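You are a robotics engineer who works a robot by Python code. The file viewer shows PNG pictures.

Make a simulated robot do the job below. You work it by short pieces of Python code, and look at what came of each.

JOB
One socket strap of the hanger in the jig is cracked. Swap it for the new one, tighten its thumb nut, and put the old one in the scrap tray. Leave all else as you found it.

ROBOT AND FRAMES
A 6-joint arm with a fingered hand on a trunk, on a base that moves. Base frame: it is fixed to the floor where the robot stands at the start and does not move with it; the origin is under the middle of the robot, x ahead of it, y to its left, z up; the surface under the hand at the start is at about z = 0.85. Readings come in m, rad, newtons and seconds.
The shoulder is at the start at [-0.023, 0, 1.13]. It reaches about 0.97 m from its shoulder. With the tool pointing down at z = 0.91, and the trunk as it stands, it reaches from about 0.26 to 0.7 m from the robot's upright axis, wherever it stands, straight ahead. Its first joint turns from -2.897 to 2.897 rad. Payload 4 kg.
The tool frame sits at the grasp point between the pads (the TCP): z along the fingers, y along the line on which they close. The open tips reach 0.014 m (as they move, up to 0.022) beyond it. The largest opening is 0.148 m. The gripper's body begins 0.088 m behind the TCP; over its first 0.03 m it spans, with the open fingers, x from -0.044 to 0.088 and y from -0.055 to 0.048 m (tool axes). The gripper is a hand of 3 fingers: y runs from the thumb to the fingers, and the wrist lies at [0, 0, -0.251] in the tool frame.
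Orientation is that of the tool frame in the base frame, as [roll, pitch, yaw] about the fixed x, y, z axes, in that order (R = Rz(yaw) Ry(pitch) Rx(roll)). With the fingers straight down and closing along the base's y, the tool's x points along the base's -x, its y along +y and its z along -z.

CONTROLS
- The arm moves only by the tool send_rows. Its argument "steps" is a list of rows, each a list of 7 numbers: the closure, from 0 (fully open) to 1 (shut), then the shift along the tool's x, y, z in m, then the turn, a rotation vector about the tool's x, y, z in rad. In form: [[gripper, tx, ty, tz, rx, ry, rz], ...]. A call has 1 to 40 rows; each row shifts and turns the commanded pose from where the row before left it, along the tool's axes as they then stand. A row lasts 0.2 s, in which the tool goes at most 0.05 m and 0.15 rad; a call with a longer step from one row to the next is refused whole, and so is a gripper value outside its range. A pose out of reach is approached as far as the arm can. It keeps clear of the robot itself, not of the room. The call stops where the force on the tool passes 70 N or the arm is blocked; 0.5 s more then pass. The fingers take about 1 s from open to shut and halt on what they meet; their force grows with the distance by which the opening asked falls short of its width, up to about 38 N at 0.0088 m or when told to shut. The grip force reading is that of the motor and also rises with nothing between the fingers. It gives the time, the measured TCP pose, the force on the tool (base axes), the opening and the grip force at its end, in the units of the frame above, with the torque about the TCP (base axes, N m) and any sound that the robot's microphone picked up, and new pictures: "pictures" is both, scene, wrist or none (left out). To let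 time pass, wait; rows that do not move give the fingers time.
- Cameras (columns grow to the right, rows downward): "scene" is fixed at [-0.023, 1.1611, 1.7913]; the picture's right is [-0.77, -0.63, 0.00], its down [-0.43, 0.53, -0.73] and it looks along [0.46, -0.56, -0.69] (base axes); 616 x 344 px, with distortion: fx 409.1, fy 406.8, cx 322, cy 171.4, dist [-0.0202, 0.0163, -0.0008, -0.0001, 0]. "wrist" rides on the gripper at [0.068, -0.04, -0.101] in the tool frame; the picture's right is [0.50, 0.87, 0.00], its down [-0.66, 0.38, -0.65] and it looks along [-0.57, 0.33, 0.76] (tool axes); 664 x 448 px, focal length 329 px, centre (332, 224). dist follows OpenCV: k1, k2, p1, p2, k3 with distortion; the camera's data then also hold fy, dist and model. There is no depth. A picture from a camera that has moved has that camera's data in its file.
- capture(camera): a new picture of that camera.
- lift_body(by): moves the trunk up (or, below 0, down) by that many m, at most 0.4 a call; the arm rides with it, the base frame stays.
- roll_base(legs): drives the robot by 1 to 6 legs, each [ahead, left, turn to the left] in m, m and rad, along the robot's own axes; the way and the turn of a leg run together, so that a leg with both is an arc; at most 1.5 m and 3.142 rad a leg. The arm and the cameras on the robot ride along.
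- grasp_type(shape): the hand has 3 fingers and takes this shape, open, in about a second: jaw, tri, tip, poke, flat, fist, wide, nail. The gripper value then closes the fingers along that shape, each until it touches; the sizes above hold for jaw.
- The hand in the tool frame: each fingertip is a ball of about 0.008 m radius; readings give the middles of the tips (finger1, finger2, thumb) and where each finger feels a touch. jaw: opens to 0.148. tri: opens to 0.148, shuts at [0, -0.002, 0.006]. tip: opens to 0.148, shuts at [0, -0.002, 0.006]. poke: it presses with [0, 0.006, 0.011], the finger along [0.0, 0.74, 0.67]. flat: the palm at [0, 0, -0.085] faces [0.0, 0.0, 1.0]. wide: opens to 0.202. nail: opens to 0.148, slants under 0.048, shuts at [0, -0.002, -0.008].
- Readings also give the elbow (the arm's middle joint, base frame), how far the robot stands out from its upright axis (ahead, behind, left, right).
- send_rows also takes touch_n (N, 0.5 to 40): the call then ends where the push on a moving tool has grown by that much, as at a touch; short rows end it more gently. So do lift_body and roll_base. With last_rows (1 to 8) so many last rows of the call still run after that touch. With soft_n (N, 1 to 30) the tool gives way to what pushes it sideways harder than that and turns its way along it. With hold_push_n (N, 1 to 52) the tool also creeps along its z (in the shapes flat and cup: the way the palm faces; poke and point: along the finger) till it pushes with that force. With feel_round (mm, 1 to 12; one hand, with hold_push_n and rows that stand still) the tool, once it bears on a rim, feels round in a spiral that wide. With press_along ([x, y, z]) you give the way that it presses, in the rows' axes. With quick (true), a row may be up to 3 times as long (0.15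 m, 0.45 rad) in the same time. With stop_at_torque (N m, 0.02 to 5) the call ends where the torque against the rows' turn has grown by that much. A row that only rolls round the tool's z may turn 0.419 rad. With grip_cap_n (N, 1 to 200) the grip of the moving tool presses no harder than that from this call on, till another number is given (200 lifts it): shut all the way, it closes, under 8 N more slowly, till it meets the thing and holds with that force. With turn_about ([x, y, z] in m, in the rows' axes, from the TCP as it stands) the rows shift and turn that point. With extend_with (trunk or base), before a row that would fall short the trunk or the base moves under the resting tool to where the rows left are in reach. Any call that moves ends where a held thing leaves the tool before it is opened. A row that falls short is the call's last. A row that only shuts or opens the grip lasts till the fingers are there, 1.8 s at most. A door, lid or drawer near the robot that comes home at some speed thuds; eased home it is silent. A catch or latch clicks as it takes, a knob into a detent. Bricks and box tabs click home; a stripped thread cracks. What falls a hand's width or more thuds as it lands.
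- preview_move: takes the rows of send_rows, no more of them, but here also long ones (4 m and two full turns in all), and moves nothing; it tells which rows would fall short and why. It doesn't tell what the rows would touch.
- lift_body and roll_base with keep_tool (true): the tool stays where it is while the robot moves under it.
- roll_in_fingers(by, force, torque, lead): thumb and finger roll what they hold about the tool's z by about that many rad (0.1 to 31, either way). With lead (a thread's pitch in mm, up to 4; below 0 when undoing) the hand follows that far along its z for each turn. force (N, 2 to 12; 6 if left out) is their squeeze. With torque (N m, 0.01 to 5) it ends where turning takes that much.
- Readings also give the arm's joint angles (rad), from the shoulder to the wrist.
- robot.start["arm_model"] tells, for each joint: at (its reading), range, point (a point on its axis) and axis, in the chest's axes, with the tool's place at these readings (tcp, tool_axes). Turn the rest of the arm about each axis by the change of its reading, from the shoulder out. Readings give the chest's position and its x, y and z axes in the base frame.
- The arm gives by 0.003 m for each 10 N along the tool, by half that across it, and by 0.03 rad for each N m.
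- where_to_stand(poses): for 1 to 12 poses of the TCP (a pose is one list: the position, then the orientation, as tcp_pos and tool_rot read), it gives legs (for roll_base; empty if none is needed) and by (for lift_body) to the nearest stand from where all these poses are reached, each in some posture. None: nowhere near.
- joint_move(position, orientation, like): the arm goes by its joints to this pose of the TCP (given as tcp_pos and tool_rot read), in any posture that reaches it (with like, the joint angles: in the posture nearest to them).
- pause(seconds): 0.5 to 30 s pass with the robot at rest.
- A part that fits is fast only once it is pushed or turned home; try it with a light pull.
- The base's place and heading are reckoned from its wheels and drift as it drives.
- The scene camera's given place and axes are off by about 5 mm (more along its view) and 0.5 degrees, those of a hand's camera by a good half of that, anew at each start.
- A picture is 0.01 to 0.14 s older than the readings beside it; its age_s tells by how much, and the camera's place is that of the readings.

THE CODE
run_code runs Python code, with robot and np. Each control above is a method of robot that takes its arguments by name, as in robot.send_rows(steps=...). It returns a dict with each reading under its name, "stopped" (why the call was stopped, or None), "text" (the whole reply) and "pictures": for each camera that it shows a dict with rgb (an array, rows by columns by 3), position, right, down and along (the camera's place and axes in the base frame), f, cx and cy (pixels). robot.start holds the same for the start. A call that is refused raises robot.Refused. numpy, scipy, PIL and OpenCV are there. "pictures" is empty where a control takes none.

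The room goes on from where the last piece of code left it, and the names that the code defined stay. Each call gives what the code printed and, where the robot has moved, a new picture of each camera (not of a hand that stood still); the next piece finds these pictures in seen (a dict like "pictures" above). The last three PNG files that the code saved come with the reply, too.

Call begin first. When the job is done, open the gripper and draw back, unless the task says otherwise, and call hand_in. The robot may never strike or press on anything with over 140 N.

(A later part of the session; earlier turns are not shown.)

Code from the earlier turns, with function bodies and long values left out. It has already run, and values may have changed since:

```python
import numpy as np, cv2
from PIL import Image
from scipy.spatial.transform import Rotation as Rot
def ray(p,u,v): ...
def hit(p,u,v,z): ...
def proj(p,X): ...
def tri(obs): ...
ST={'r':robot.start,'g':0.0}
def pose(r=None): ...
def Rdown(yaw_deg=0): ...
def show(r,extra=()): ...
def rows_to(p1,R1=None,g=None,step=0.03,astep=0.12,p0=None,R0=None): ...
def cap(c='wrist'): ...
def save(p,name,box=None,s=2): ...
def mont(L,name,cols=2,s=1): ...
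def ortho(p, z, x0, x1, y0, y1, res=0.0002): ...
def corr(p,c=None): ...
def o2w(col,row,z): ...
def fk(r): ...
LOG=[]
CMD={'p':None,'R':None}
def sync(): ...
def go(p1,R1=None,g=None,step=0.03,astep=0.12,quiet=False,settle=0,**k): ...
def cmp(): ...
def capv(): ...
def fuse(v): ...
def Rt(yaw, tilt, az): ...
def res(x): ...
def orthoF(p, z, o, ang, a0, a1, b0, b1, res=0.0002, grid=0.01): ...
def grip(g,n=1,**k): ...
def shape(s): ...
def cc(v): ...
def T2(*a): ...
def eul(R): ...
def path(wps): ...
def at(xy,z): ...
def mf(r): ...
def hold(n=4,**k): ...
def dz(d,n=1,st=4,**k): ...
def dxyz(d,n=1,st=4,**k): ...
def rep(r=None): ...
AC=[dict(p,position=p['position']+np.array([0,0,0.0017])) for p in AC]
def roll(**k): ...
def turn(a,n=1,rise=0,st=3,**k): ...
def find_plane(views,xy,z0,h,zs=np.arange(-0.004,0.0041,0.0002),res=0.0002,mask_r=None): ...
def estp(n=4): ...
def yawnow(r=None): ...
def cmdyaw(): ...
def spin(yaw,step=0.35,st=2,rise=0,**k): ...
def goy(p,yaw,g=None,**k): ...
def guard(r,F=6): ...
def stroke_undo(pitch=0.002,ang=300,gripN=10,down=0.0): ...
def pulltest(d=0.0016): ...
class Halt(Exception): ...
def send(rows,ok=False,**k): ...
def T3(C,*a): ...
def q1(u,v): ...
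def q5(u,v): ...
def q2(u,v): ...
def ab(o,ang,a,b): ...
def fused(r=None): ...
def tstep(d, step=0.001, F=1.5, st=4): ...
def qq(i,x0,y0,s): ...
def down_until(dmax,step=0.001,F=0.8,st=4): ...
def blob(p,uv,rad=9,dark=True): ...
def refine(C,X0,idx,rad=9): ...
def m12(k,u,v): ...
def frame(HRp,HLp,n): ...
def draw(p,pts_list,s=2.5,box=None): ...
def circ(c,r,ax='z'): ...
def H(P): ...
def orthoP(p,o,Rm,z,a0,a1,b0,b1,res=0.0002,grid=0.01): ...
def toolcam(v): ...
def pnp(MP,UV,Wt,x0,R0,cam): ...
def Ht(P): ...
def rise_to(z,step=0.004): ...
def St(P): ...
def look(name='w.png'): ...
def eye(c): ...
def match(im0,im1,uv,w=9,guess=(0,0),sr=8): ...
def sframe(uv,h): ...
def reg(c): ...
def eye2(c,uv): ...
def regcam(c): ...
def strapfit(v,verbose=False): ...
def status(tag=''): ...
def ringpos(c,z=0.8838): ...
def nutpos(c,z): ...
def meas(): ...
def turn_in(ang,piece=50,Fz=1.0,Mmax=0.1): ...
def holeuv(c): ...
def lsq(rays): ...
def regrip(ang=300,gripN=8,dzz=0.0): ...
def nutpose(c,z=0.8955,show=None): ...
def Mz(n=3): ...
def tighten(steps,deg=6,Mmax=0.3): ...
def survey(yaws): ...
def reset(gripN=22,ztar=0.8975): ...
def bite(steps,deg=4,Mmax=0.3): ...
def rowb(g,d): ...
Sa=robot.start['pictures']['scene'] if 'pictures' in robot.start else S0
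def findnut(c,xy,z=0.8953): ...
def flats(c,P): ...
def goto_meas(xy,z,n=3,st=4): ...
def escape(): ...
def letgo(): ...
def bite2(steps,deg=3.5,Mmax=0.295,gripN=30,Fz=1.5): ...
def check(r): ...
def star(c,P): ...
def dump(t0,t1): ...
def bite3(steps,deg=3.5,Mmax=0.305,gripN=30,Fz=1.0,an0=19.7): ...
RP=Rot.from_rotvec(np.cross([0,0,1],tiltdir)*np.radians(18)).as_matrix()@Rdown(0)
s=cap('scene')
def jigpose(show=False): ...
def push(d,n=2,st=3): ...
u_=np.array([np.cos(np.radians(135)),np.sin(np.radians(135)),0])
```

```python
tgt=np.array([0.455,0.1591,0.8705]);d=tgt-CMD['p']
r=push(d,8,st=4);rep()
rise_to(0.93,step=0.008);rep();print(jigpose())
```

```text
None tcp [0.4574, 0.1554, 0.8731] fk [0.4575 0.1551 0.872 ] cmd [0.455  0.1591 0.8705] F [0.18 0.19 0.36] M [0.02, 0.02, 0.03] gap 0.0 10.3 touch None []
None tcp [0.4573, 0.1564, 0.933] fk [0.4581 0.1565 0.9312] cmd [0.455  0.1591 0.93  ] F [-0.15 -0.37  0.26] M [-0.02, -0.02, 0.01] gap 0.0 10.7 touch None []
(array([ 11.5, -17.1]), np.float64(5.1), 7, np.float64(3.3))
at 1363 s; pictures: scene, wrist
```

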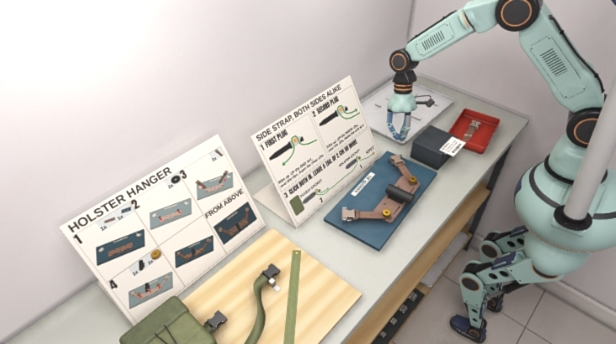

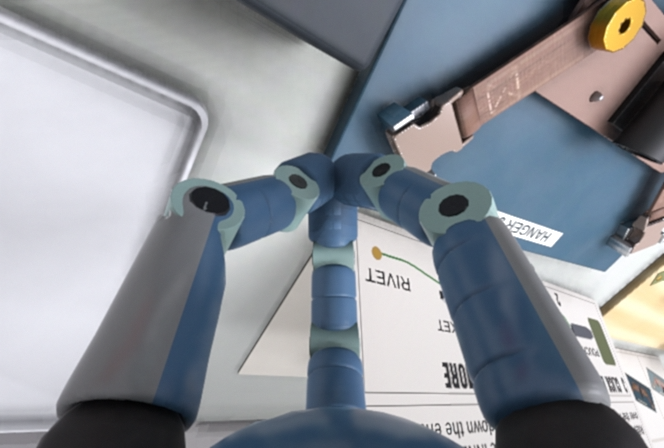

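```python
tiltdir=np.array([0.35,-0.94,0]);tiltdir/=np.linalg.norm(tiltdir)
RP2=Rot.from_rotvec(np.cross([0,0,1],tiltdir)*np.radians(22)).as_matrix()@Rdown(0)
go(at((0.511,0.165),0.93),RP2,quiet=True,settle=4,step=0.015,astep=0.05);OFF=-estp(1)
go(at((0.511,0.170),0.885),RP2,quiet=True,settle=4,step=0.008,touch_n=3);rep();OFF=-estp(1)
go(at((0.511,0.175),0.8715),RP2,quiet=True,settle=4,step=0.003,touch_n=3);rep();OFF=-estp(1)
go(at((0.511,0.187),0.8715),RP2,quiet=True,settle=4,step=0.003,touch_n=2);rep()
s=cap('scene');Image.fromarray(cv2.resize(s['rgb'][90:210,340:500],None,fx=6,fy=6,interpolation=cv2.INTER_CUBIC)).save('s.png')
```

```text
None tcp [0.5109, 0.1713, 0.8858] fk [0.5111 0.1695 0.8861] cmd [0.5074 0.1734 0.8851] F [ 0.18 -0.05 -0.4 ] M [-0.02, 0.01, 0.0] gap 0.0 9.5 touch None []
None tcp [0.5109, 0.1741, 0.8732] fk [0.5107 0.1738 0.8733] cmd [0.5076 0.178  0.8709] F [-0.06 -0.01 -0.02] M [-0.02, 0.03, -0.01] gap 0.0 9.7 touch None []
None tcp [0.5112, 0.1886, 0.8707] fk [0.5122 0.188  0.8714] cmd [0.508  0.191  0.8694] F [-0.01 -0.23  0.08] M [-0.02, 0.03, -0.01] gap 0.0 10.2 touch None []
at 1371 s; pictures: scene, wrist, s.png
```

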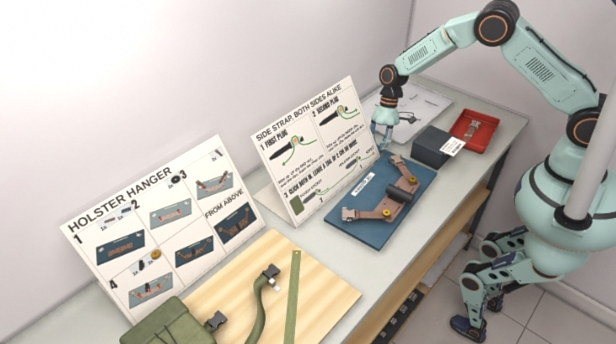

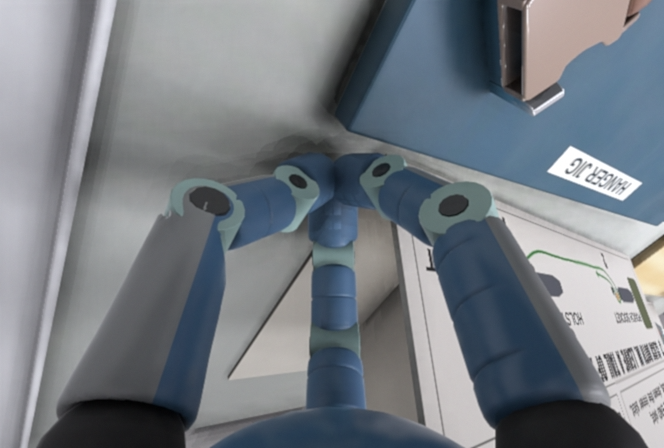

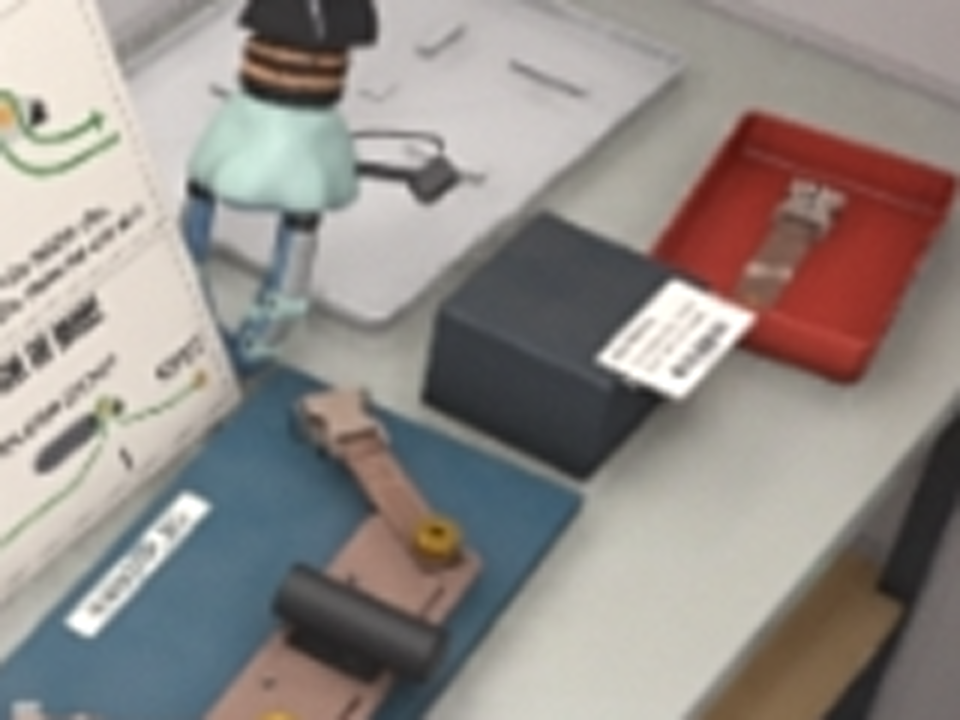

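```python
for i in range(14):
    dy=0.0 if i<3 else 0.0006
    r=push(np.array([-0.003,dy,0]));jp=jigpose();print(r['tcp_pos'],mf(r),r['moment'],r['fingertips'][0],jp)
    if np.linalg.norm(mf(r))>19 or (r['tcp_pos'][2]+fk(r)[0][2])/2>0.8755 or jp[1]<0.3:break
```

```text
[0.5094, 0.188, 0.8713] [ 0.    0.04 -0.08] [-0.02, -0.01, -0.02] [0.0053, 0.0031, 0.0057] (array([ 11.5, -17.1]), np.float64(5.1), 7, np.float64(3.3))
[0.5052, 0.1889, 0.8713] [-0.2  -0.23 -0.18] [0.02, 0.01, 0.0] [0.0053, 0.0031, 0.0057] (array([ 11.4, -17.2]), np.float64(5.1), 7, np.float64(3.2))
[0.5028, 0.1878, 0.8706] [-0.06 -0.09  0.01] [-0.04, 0.02, -0.02] [0.0053, 0.0031, 0.0057] (array([ 11.5, -17.2]), np.float64(5.1), 7, np.float64(3.3))
[0.5, 0.1894, 0.8712] [ 2.41 -0.64  1.11] [0.01, 0.0, -0.01] [0.0053, 0.0031, 0.0057] (array([ 11.4, -17.1]), np.float64(5.1), 7, np.float64(3.2))
[0.4991, 0.1888, 0.8722] [ 5.71 -1.33  1.19] [-0.01, -0.02, 0.01] [0.0038, 0.0029, 0.0059] (array([ 11.4, -17.2]), np.float64(5.1), 7, np.float64(3.2))
[0.4973, 0.1893, 0.8717] [10.74 -0.94  0.39] [0.0, -0.1, -0.04] [0.0025, 0.0029, 0.0054] (array([ 11.4, -17.1]), np.float64(5.1), 7, np.float64(3.2))
[0.493, 0.1886, 0.8724] [ 6.87 -2.31  1.48] [-0.01, 0.02, 0.02] [0.0025, 0.0029, 0.0054] (array([  8.9, -16.6]), np.float64(4.2), 7, np.float64(2.7))
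[0.488, 0.1889, 0.871] [ 4.57 -1.13  1.87] [0.0, 0.01, -0.01] [0.0025, 0.0029, 0.0054] (array([  6.9, -15.9]), np.float64(3.3), 7, np.float64(2.4))
[0.4858, 0.1904, 0.8712] [ 2.65 -1.22  1.58] [0.01, -0.02, 0.01] [0.0025, 0.0029, 0.0054] (array([  5.4, -15.4]), np.float64(2.8), 7, np.float64(2.7))
[0.4824, 0.191, 0.8708] [ 2.21 -0.65  1.33] [-0.03, 0.02, -0.03] [0.0033, 0.0025, 0.0066] (array([  4.2, -15.2]), np.float64(2.2), 7, np.float64(2.0))
[0.4792, 0.1922, 0.8712] [ 2.77 -0.78  2.21] [0.0, -0.04, 0.02] [0.0033, 0.0025, 0.0066] (array([  2.7, -14.5]), np.float64(1.7), 7, np.float64(1.8))
[0.4768, 0.1925, 0.8713] [ 3.08 -1.03  0.65] [-0.02, 0.01, -0.04] [0.0029, 0.0025, 0.0057] (array([  1.2, -14. ]), np.float64(1.1), 7, np.float64(1.5))
[0.4725, 0.1931, 0.8713] [ 3.21 -1.51  2.58] [0.0, 0.02, 0.01] [0.0029, 0.0025, 0.0057] (array([ -0.2, -13.3]), np.float64(0.5), 7, np.float64(1.3))
[0.4696, 0.193, 0.8715] [ 2.9  -1.33  1.05] [-0.03, 0.02, 0.05] [0.0029, 0.0025, 0.0057] (array([ -1.8, -12.9]), np.float64(-0.1), 7, np.float64(1.0))
at 1387 s; pictures: scene, wrist
```

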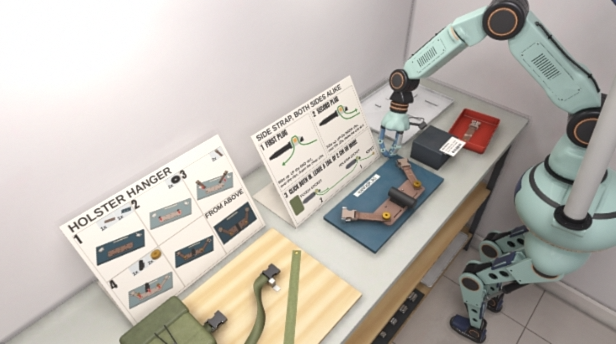

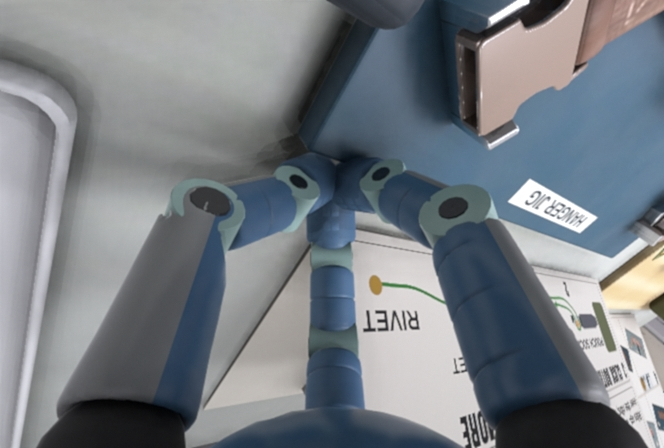

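```python
r=push(np.array([0.008,-0.004,0]),3,st=1)
r=push(np.array([0.003,-0.030,0.004]),5,st=1)
rise_to(0.90,step=0.008)
tiltdir=np.array([0.9,-0.43,0]);tiltdir/=np.linalg.norm(tiltdir)
RP3=Rot.from_rotvec(np.cross([0,0,1],tiltdir)*np.radians(24)).as_matrix()@Rdown(0)
go(at((0.470,0.155),0.90),RP3,quiet=True,settle=3,step=0.01,astep=0.05);OFF=-estp(1)
go(at((0.460,0.155),0.873),RP3,quiet=True,settle=4,step=0.004,touch_n=2.5);rep();OFF=-estp(1)
go(at((0.446,0.158),0.8715),RP3,quiet=True,settle=4,step=0.003,touch_n=2);rep();print(jigpose())
s=cap('scene');Image.fromarray(cv2.resize(s['rgb'][90:210,340:500],None,fx=6,fy=6,interpolation=cv2.INTER_CUBIC)).save('s.png')
```

```text
None tcp [0.4595, 0.1551, 0.8754] fk [0.4601 0.1539 0.8731] cmd [0.4568 0.1584 0.8725] F [-0.28 -0.05 -0.17] M [0.0, -0.01, 0.03] gap 0.0 9.4 touch None []
None tcp [0.446, 0.1571, 0.8722] fk [0.4465 0.1571 0.8714] cmd [0.4432 0.1619 0.87  ] F [ 0.25 -0.2   0.06] M [0.02, 0.01, -0.04] gap 0.0 10.1 touch None []
(array([ -2. , -12.9]), np.float64(-0.2), 7, np.float64(1.1))
at 1397 s; pictures: scene, wrist, s.png
```

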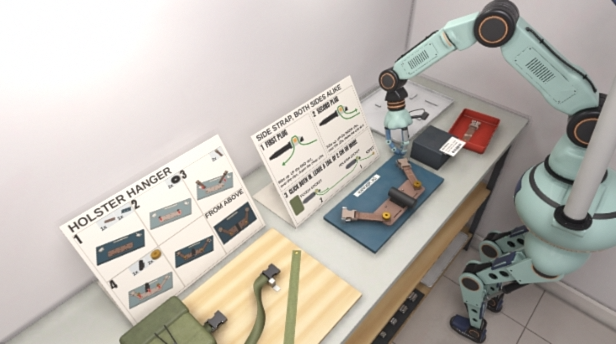

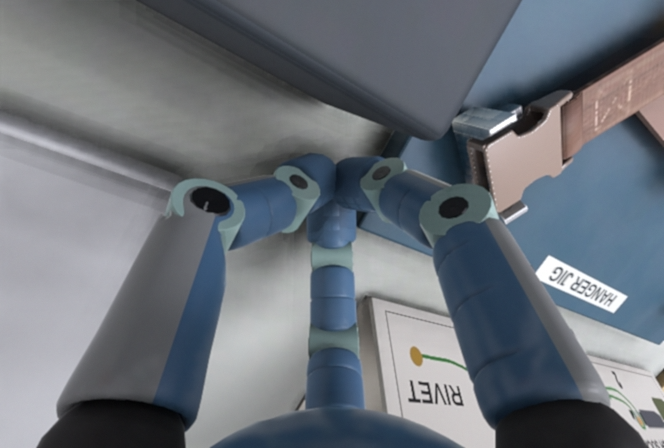

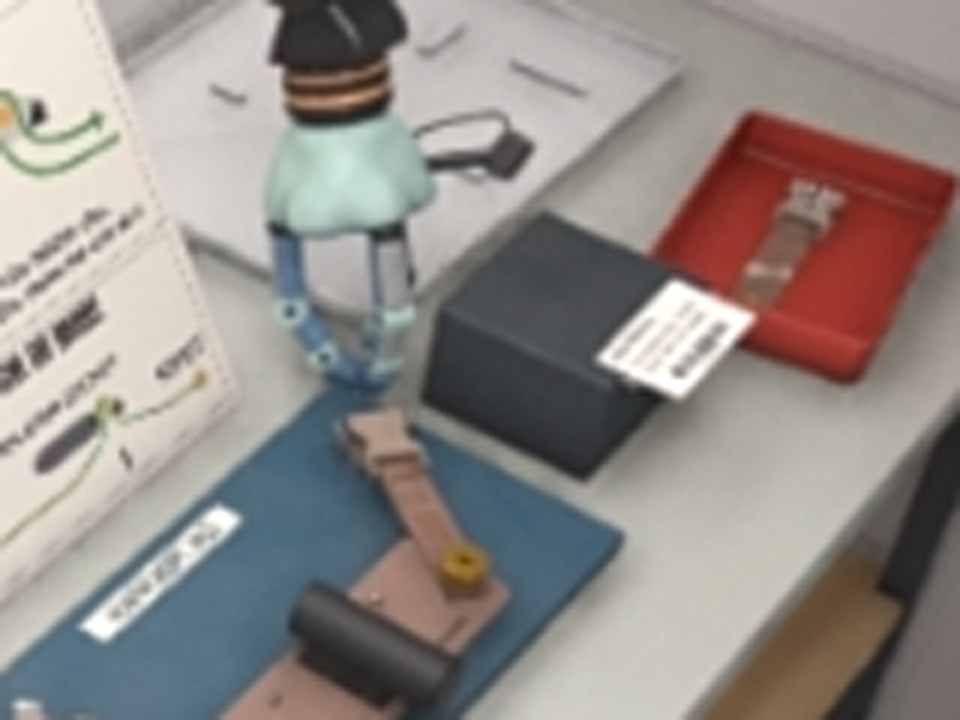

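```python
for i in range(12):
    r=push(np.array([-0.0003,0.0025,0]));jp=jigpose();print(r['tcp_pos'],mf(r),r['moment'],jp)
    if np.linalg.norm(mf(r))>15 or (r['tcp_pos'][2]+fk(r)[0][2])/2>0.8755 or jp[0][1]>-1.5 or abs(jp[1])>2.5:break
r=push(np.array([0.004,-0.012,0]),4,st=2);rep()
rise_to(0.90,step=0.006);rise_to(0.98,step=0.02);print(jigpose())
```

```text
[0.4464, 0.1614, 0.8717] [-0.07 -0.1   0.1 ] [-0.02, 0.02, 0.0] (array([ -2. , -12.9]), np.float64(-0.2), 7, np.float64(1.1))
[0.4461, 0.1629, 0.8713] [ 0.13  0.1  -0.09] [0.03, 0.02, 0.02] (array([ -2.1, -12.9]), np.float64(-0.2), 7, np.float64(1.1))
[0.446, 0.1629, 0.8714] [ 1.01 -2.58  0.05] [-0.01, 0.02, -0.06] (array([ -2.2, -12.9]), np.float64(-0.2), 7, np.float64(1.1))
[0.4455, 0.1639, 0.8716] [ 1.48 -6.07  2.18] [0.01, -0.03, -0.1] (array([ -2.1, -12.9]), np.float64(-0.2), 7, np.float64(1.1))
[0.4457, 0.1654, 0.8704] [ 2.72 -8.33  1.97] [-0.02, -0.06, -0.12] (array([ -2.1, -12.9]), np.float64(-0.2), 7, np.float64(1.1))
[0.4448, 0.1674, 0.8709] [  1.43 -12.71   1.9 ] [-0.03, -0.03, -0.12] (array([ -2.1, -12.9]), np.float64(-0.2), 7, np.float64(1.1))
[0.4453, 0.1671, 0.8715] [  2.27 -16.07   1.77] [-0.05, -0.06, -0.12] (array([ -2.1, -12.9]), np.float64(-0.2), 7, np.float64(1.1))
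None tcp [0.4492, 0.1637, 0.8709] fk [0.4487 0.1618 0.8704] cmd [0.4451 0.1674 0.87  ] F [-0.29 -0.27  0.04] M [-0.03, 0.01, 0.0] gap 0.0 9.6 touch None []
(array([ -2. , -12.9]), np.float64(-0.2), 7, np.float64(1.1))
at 1409 s; pictures: scene, wrist
```

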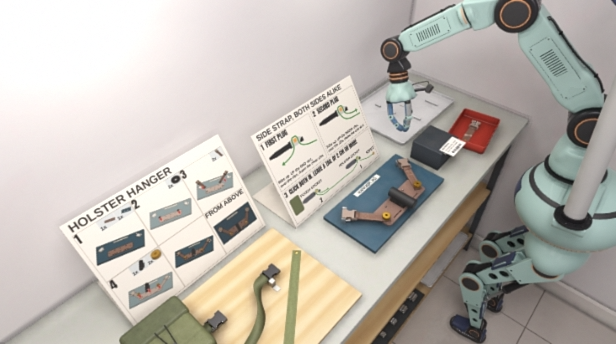

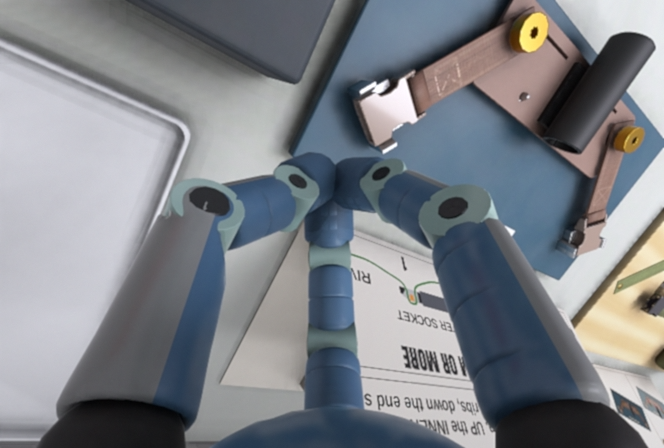

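```python
go([0.42,0.18,1.0],Rdown(0),quiet=True)
grip(0.0,1,grip_cap_n=200)
V7=[]
for p,y in [((0.37,0.29,1.0),-30),((0.36,0.37,1.03),-30),((0.37,0.46,1.0),-30),((0.33,0.40,1.0),-120),((0.31,0.30,1.0),-170),((0.33,0.33,1.0),-120)]:
    go(p,Rdown(y),quiet=True,settle=4);V7.append(cc(capv()))
go([0.32,0.20,1.03],Rdown(-60),quiet=True);go([0.34,-0.10,1.03],Rdown(-30),quiet=True,settle=4);VT=cc(capv())
mont([V7[0]['rgb'],V7[1]['rgb'],V7[2]['rgb'],VT['rgb']],'m.png',2,1)
def nut3(xy,views):
    rays=[];an=[]
    for c in views:
        uv=proj(c,np.r_[xy,0.895])
        if not(150<uv[0]<510 and 25<uv[1]<290):continue
        P=findnut(c,xy,0.895);rays.append((np.array(c['position']),(P-c['position'])/np.linalg.norm(P-c['position'])));an.append(round(float(flats(c,P)[0]),1))
    return lsq(rays),an
print('right nut',nut3(np.array([0.3125,0.2855]),V7))
print('left nut',nut3(np.array([0.318,0.457]),V7))
mont([orthoF(x,0.8835,(0.36,0.37),0,-0.08,0.12,-0.19,0.19,res=0.0004,grid=0) for x in (V7[1],AC[19])],'o.png',2,1)
```

```text
right nut (array([0.3132, 0.2842, 0.893 ]), [5.1, 8.7, 7.6])
Traceback (most recent call last):
  File "code164", line 16, in <module>
    print('left nut',nut3(np.array([0.318,0.457]),V7))
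                     ~~~~^^^^^^^^^^^^^^^^^^^^^^^^^^^^
  File "code164", line 14, in nut3
    return lsq(rays),an
           ~~~^^^^^^
  File "code124", line 11, in lsq
    return np.linalg.solve(A_,b_)
           ~~~~~~~~~~~~~~~^^^^^^^
numpy.linalg.LinAlgError: Singular matrix
at 1431 s; pictures: scene, wrist, m.png
```

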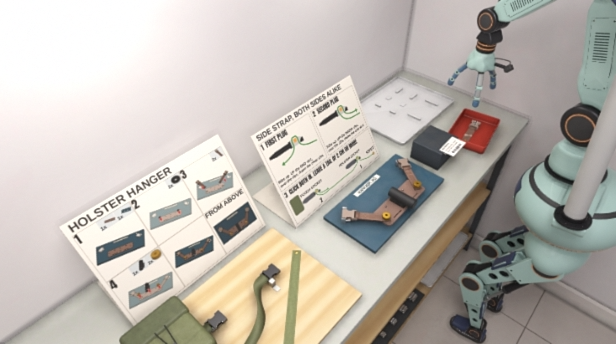

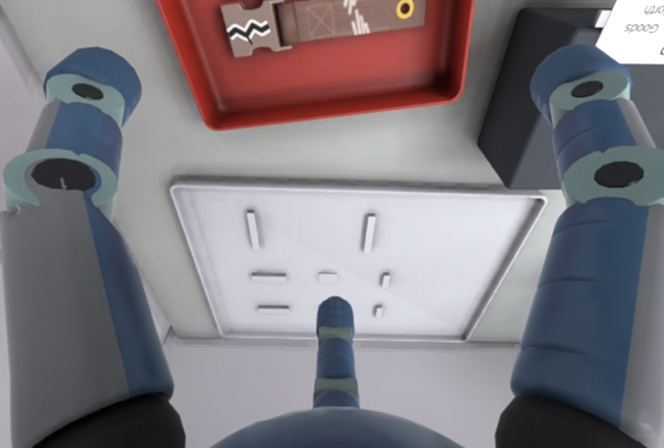

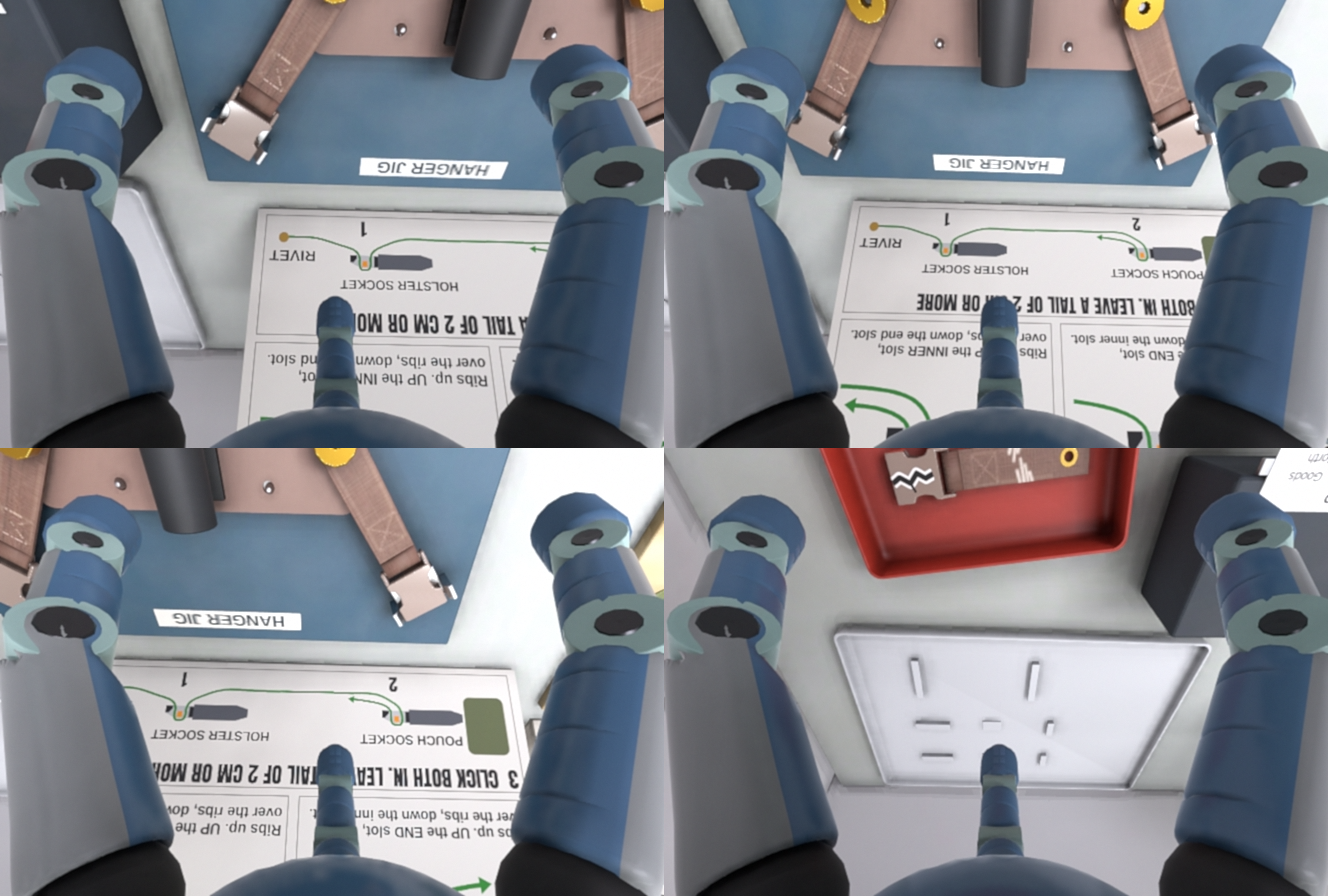

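```python
go([0.32,0.20,1.04],Rdown(-30),quiet=True)
V8=[]
for p,y in [((0.315,0.372,1.04),-30),((0.33,0.345,0.99),-150),((0.33,0.40,0.99),-120),((0.33,0.33,0.99),60),((0.33,0.41,0.99),80)]:
    if abs(y-cmdyaw())>100: spin(y,st=0)
    go(p,Rdown(y),quiet=True,settle=4);V8.append(cc(capv()))
def crop(c,P,w=45,s=5):
    u,v=[int(x) for x in proj(c,P)];im=cv2.copyMakeBorder(c['rgb'],w,w,w,w,cv2.BORDER_CONSTANT);u=np.clip(u,0,663);v=np.clip(v,0,447)
    return cv2.resize(im[v:v+2*w,u:u+2*w],None,fx=s,fy=s,interpolation=cv2.INTER_CUBIC)
PRn=np.array([0.3132,0.2845,0.887]);PLn=np.array([0.318,0.457,0.887])
mont([crop(V8[1],PRn),crop(V8[2],PRn),crop(V8[3],PLn),crop(V8[4],PLn)],'m.png',2,1)
Image.fromarray(cv2.resize(V8[0]['rgb'],None,fx=2,fy=2,interpolation=cv2.INTER_CUBIC)).save('w.png')
for nm,xy in(('right',PRn[:2]),('left',PLn[:2])):
    try: print(nm,nut3(xy,V8))
    except Exception as e: print(nm,e)
```

```text
right (array([0.3134, 0.285 , 0.8946]), [9.4, 6.9, 9.3, 8.1])
left (array([0.3233, 0.4652, 0.8889]), [13.6, 13.6, 5.5])
at 1445 s; pictures: scene, wrist, m.png, w.png
```

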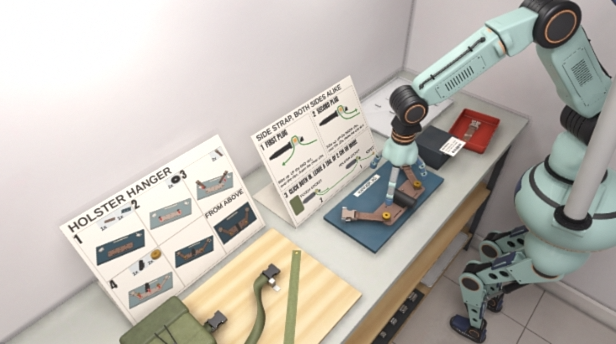

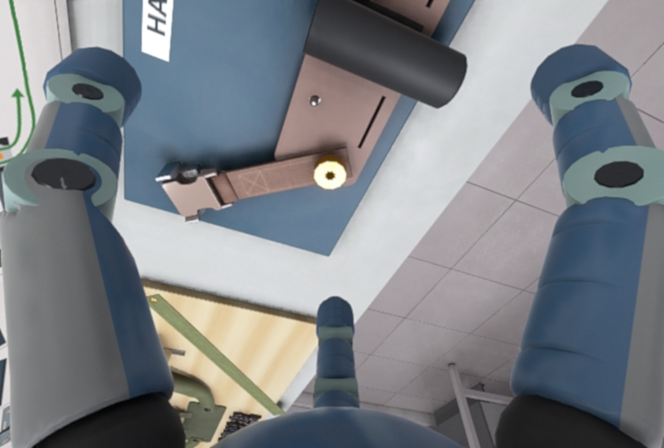

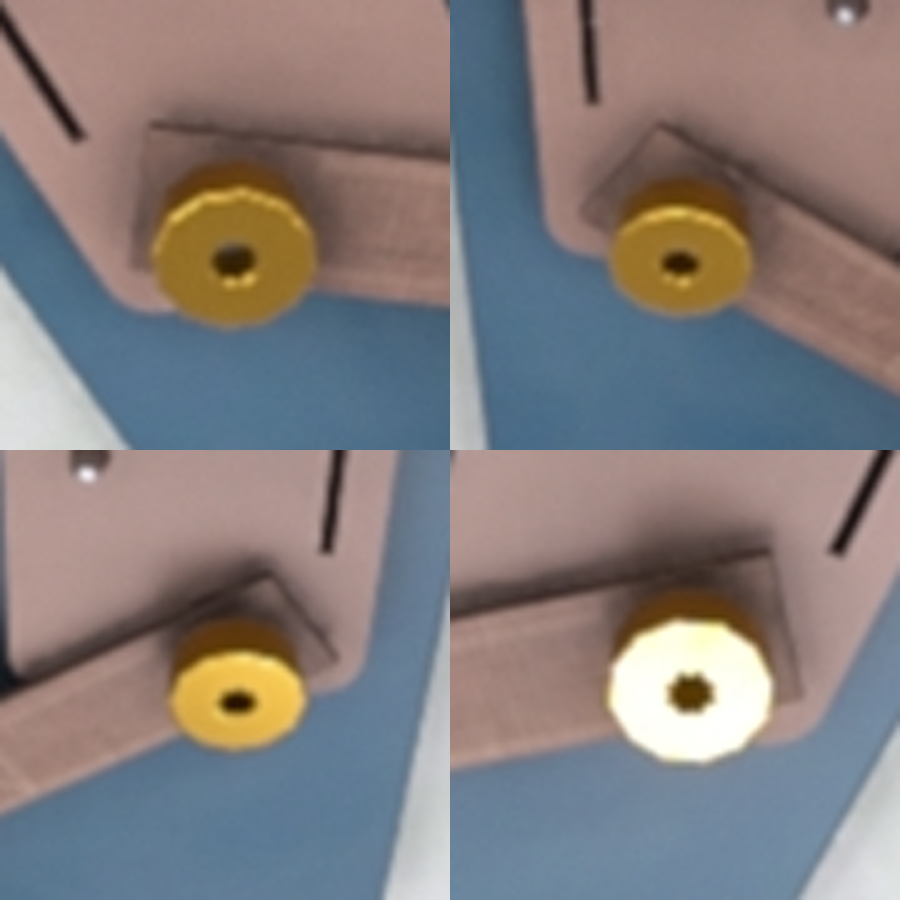

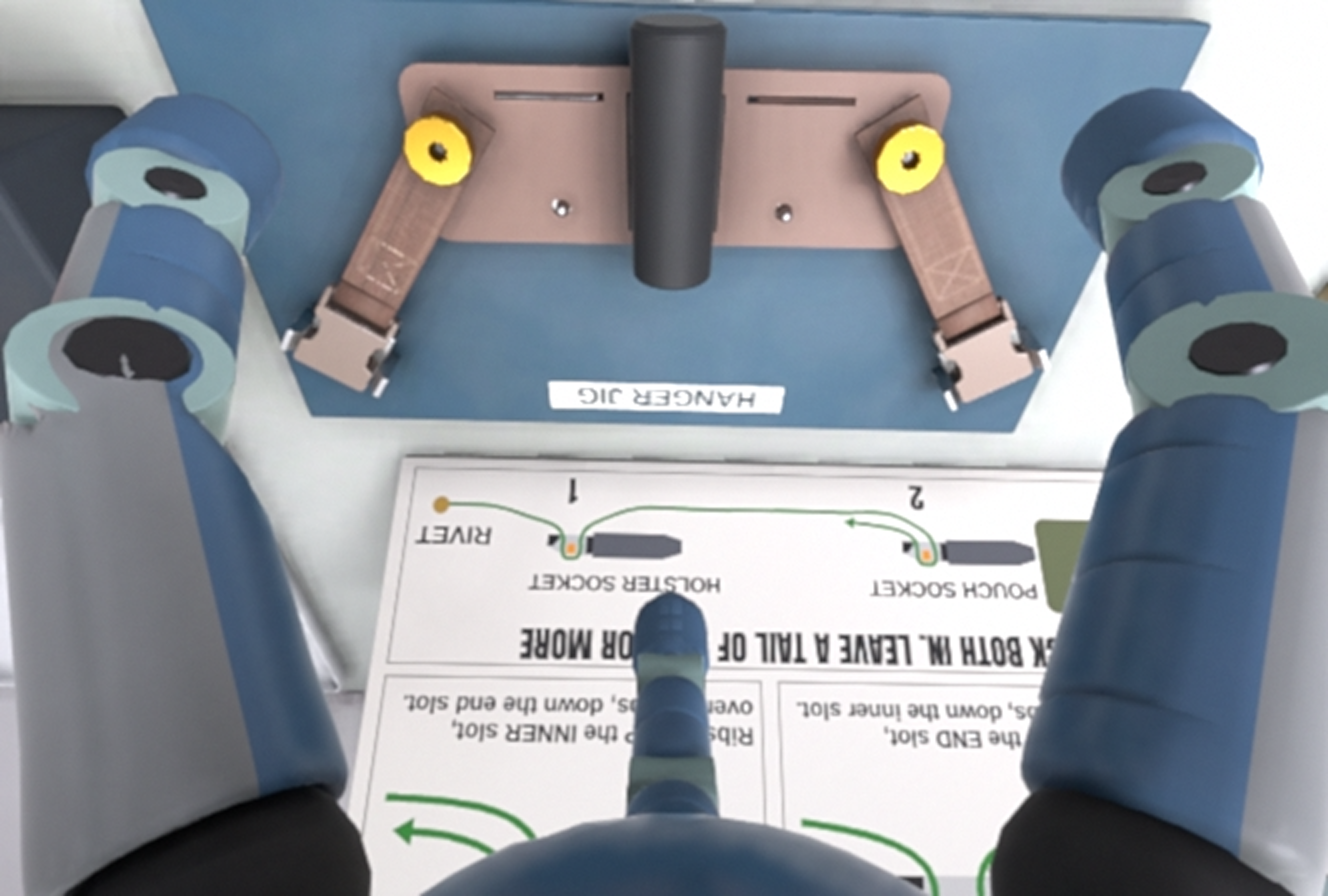

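```python
go([0.33,0.36,1.06],Rdown(40),quiet=True)
go([0.33,0.20,1.10],Rdown(-30),quiet=True)
go([0.33,0.02,1.12],Rdown(-30),quiet=True,settle=4);r=robot.pause(seconds=2);print(r['tcp_pos'],r['finger_gap'],r.get('mean force'))
s=cap('scene');print(jigpose())
a_=Sa['rgb'].astype(np.float32);b_=s['rgb'].astype(np.float32);b_*=a_.mean()/b_.mean()
d=np.clip(np.abs(cv2.GaussianBlur(a_,(0,0),0.8)-cv2.GaussianBlur(b_,(0,0),0.8))*4,0,255).astype(np.uint8)
mont([Sa['rgb'],s['rgb'],d],'m.png',2,1.2)
```

```text
[0.3321, 0.0161, 1.1204] 0.1468 [-0.12, 0.0, 0.26]
(array([ -2. , -12.9]), np.float64(-0.2), 7, np.float64(1.1))
at 1454 s; pictures: scene, wrist, m.png
```

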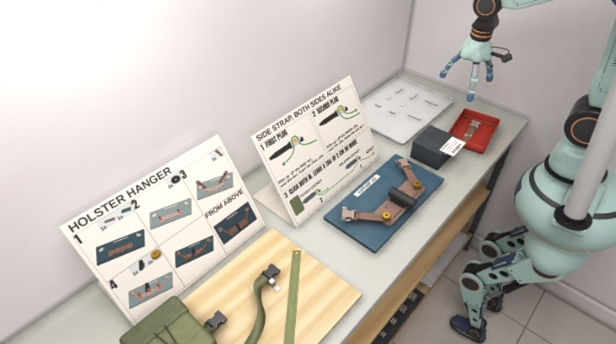

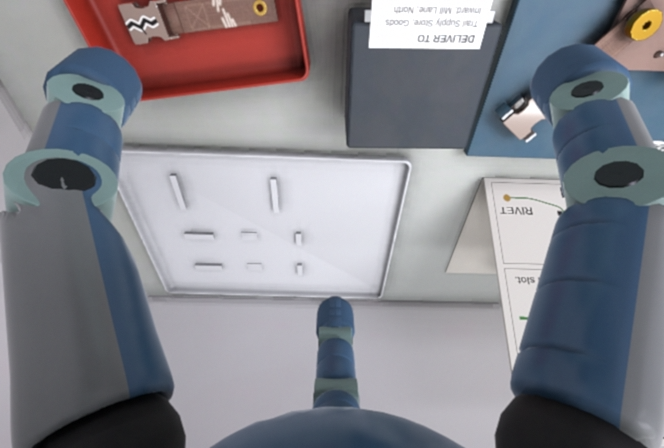

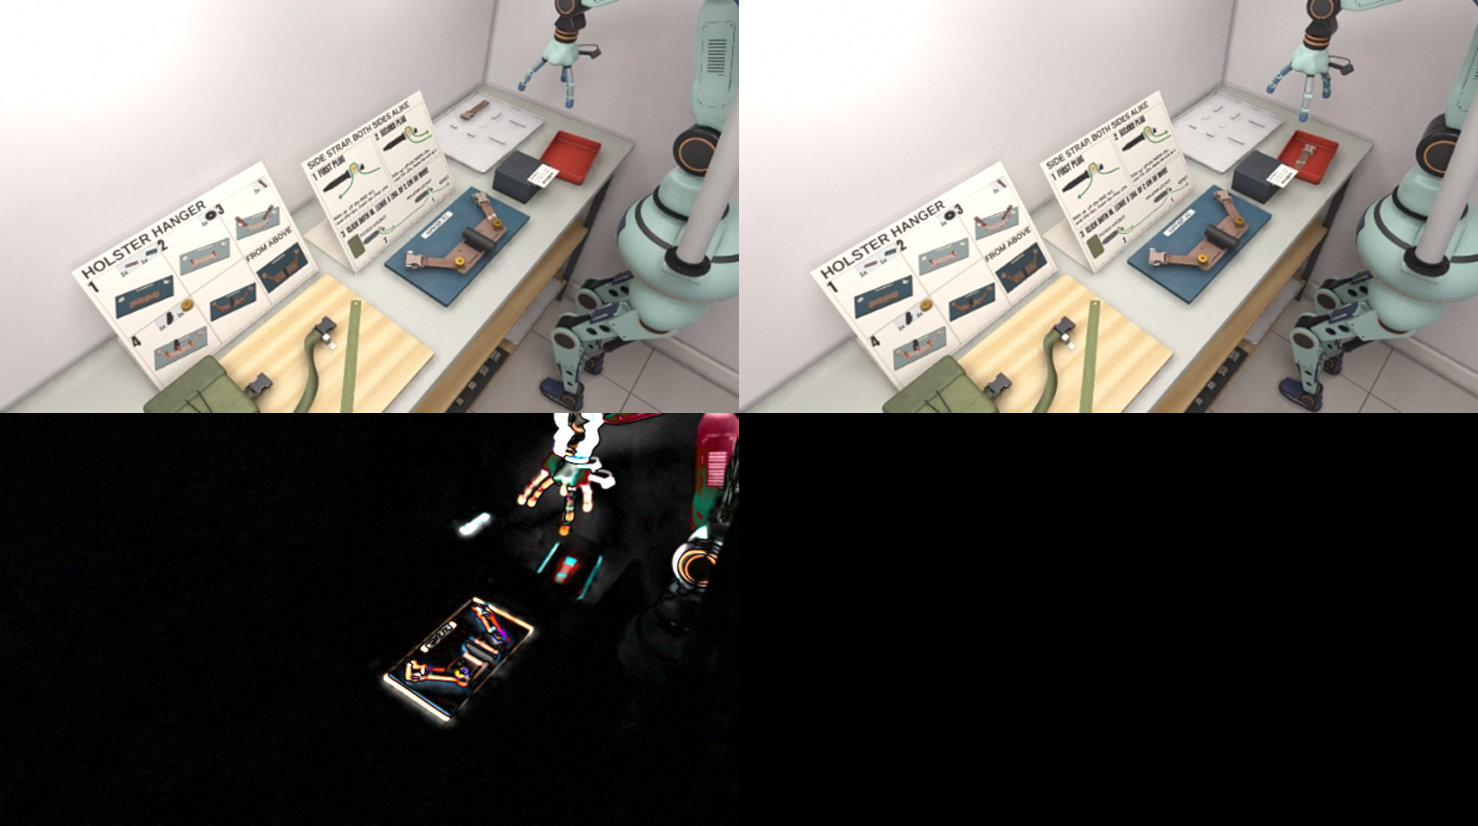

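```python
def redc(x):
    im=x['rgb'][100:162,440:508].astype(float);m=(im[...,0]-im[...,1]>45).astype(np.uint8)
    pts=cv2.findNonZero(m);h=cv2.convexHull(pts);M=cv2.moments(h)
    return hit(x,440+M['m10']/M['m00'],100+M['m01']/M['m00'],0.868)
print(redc(Sa),redc(s),(redc(s)-redc(Sa))*1000)
print('largest force in log',max(np.linalg.norm(r['wrist_force']) for r,p,R in LOG))
```

```text
[ 0.2973 -0.1243  0.868 ] [ 0.3018 -0.1243  0.868 ] [ 4.578  -0.0047  0.    ]
largest force in log 29.35097954072402
at 1454 s; pictures: none, as the robot has not moved
```

Request:
hand_in()

```text
Handed in.
```

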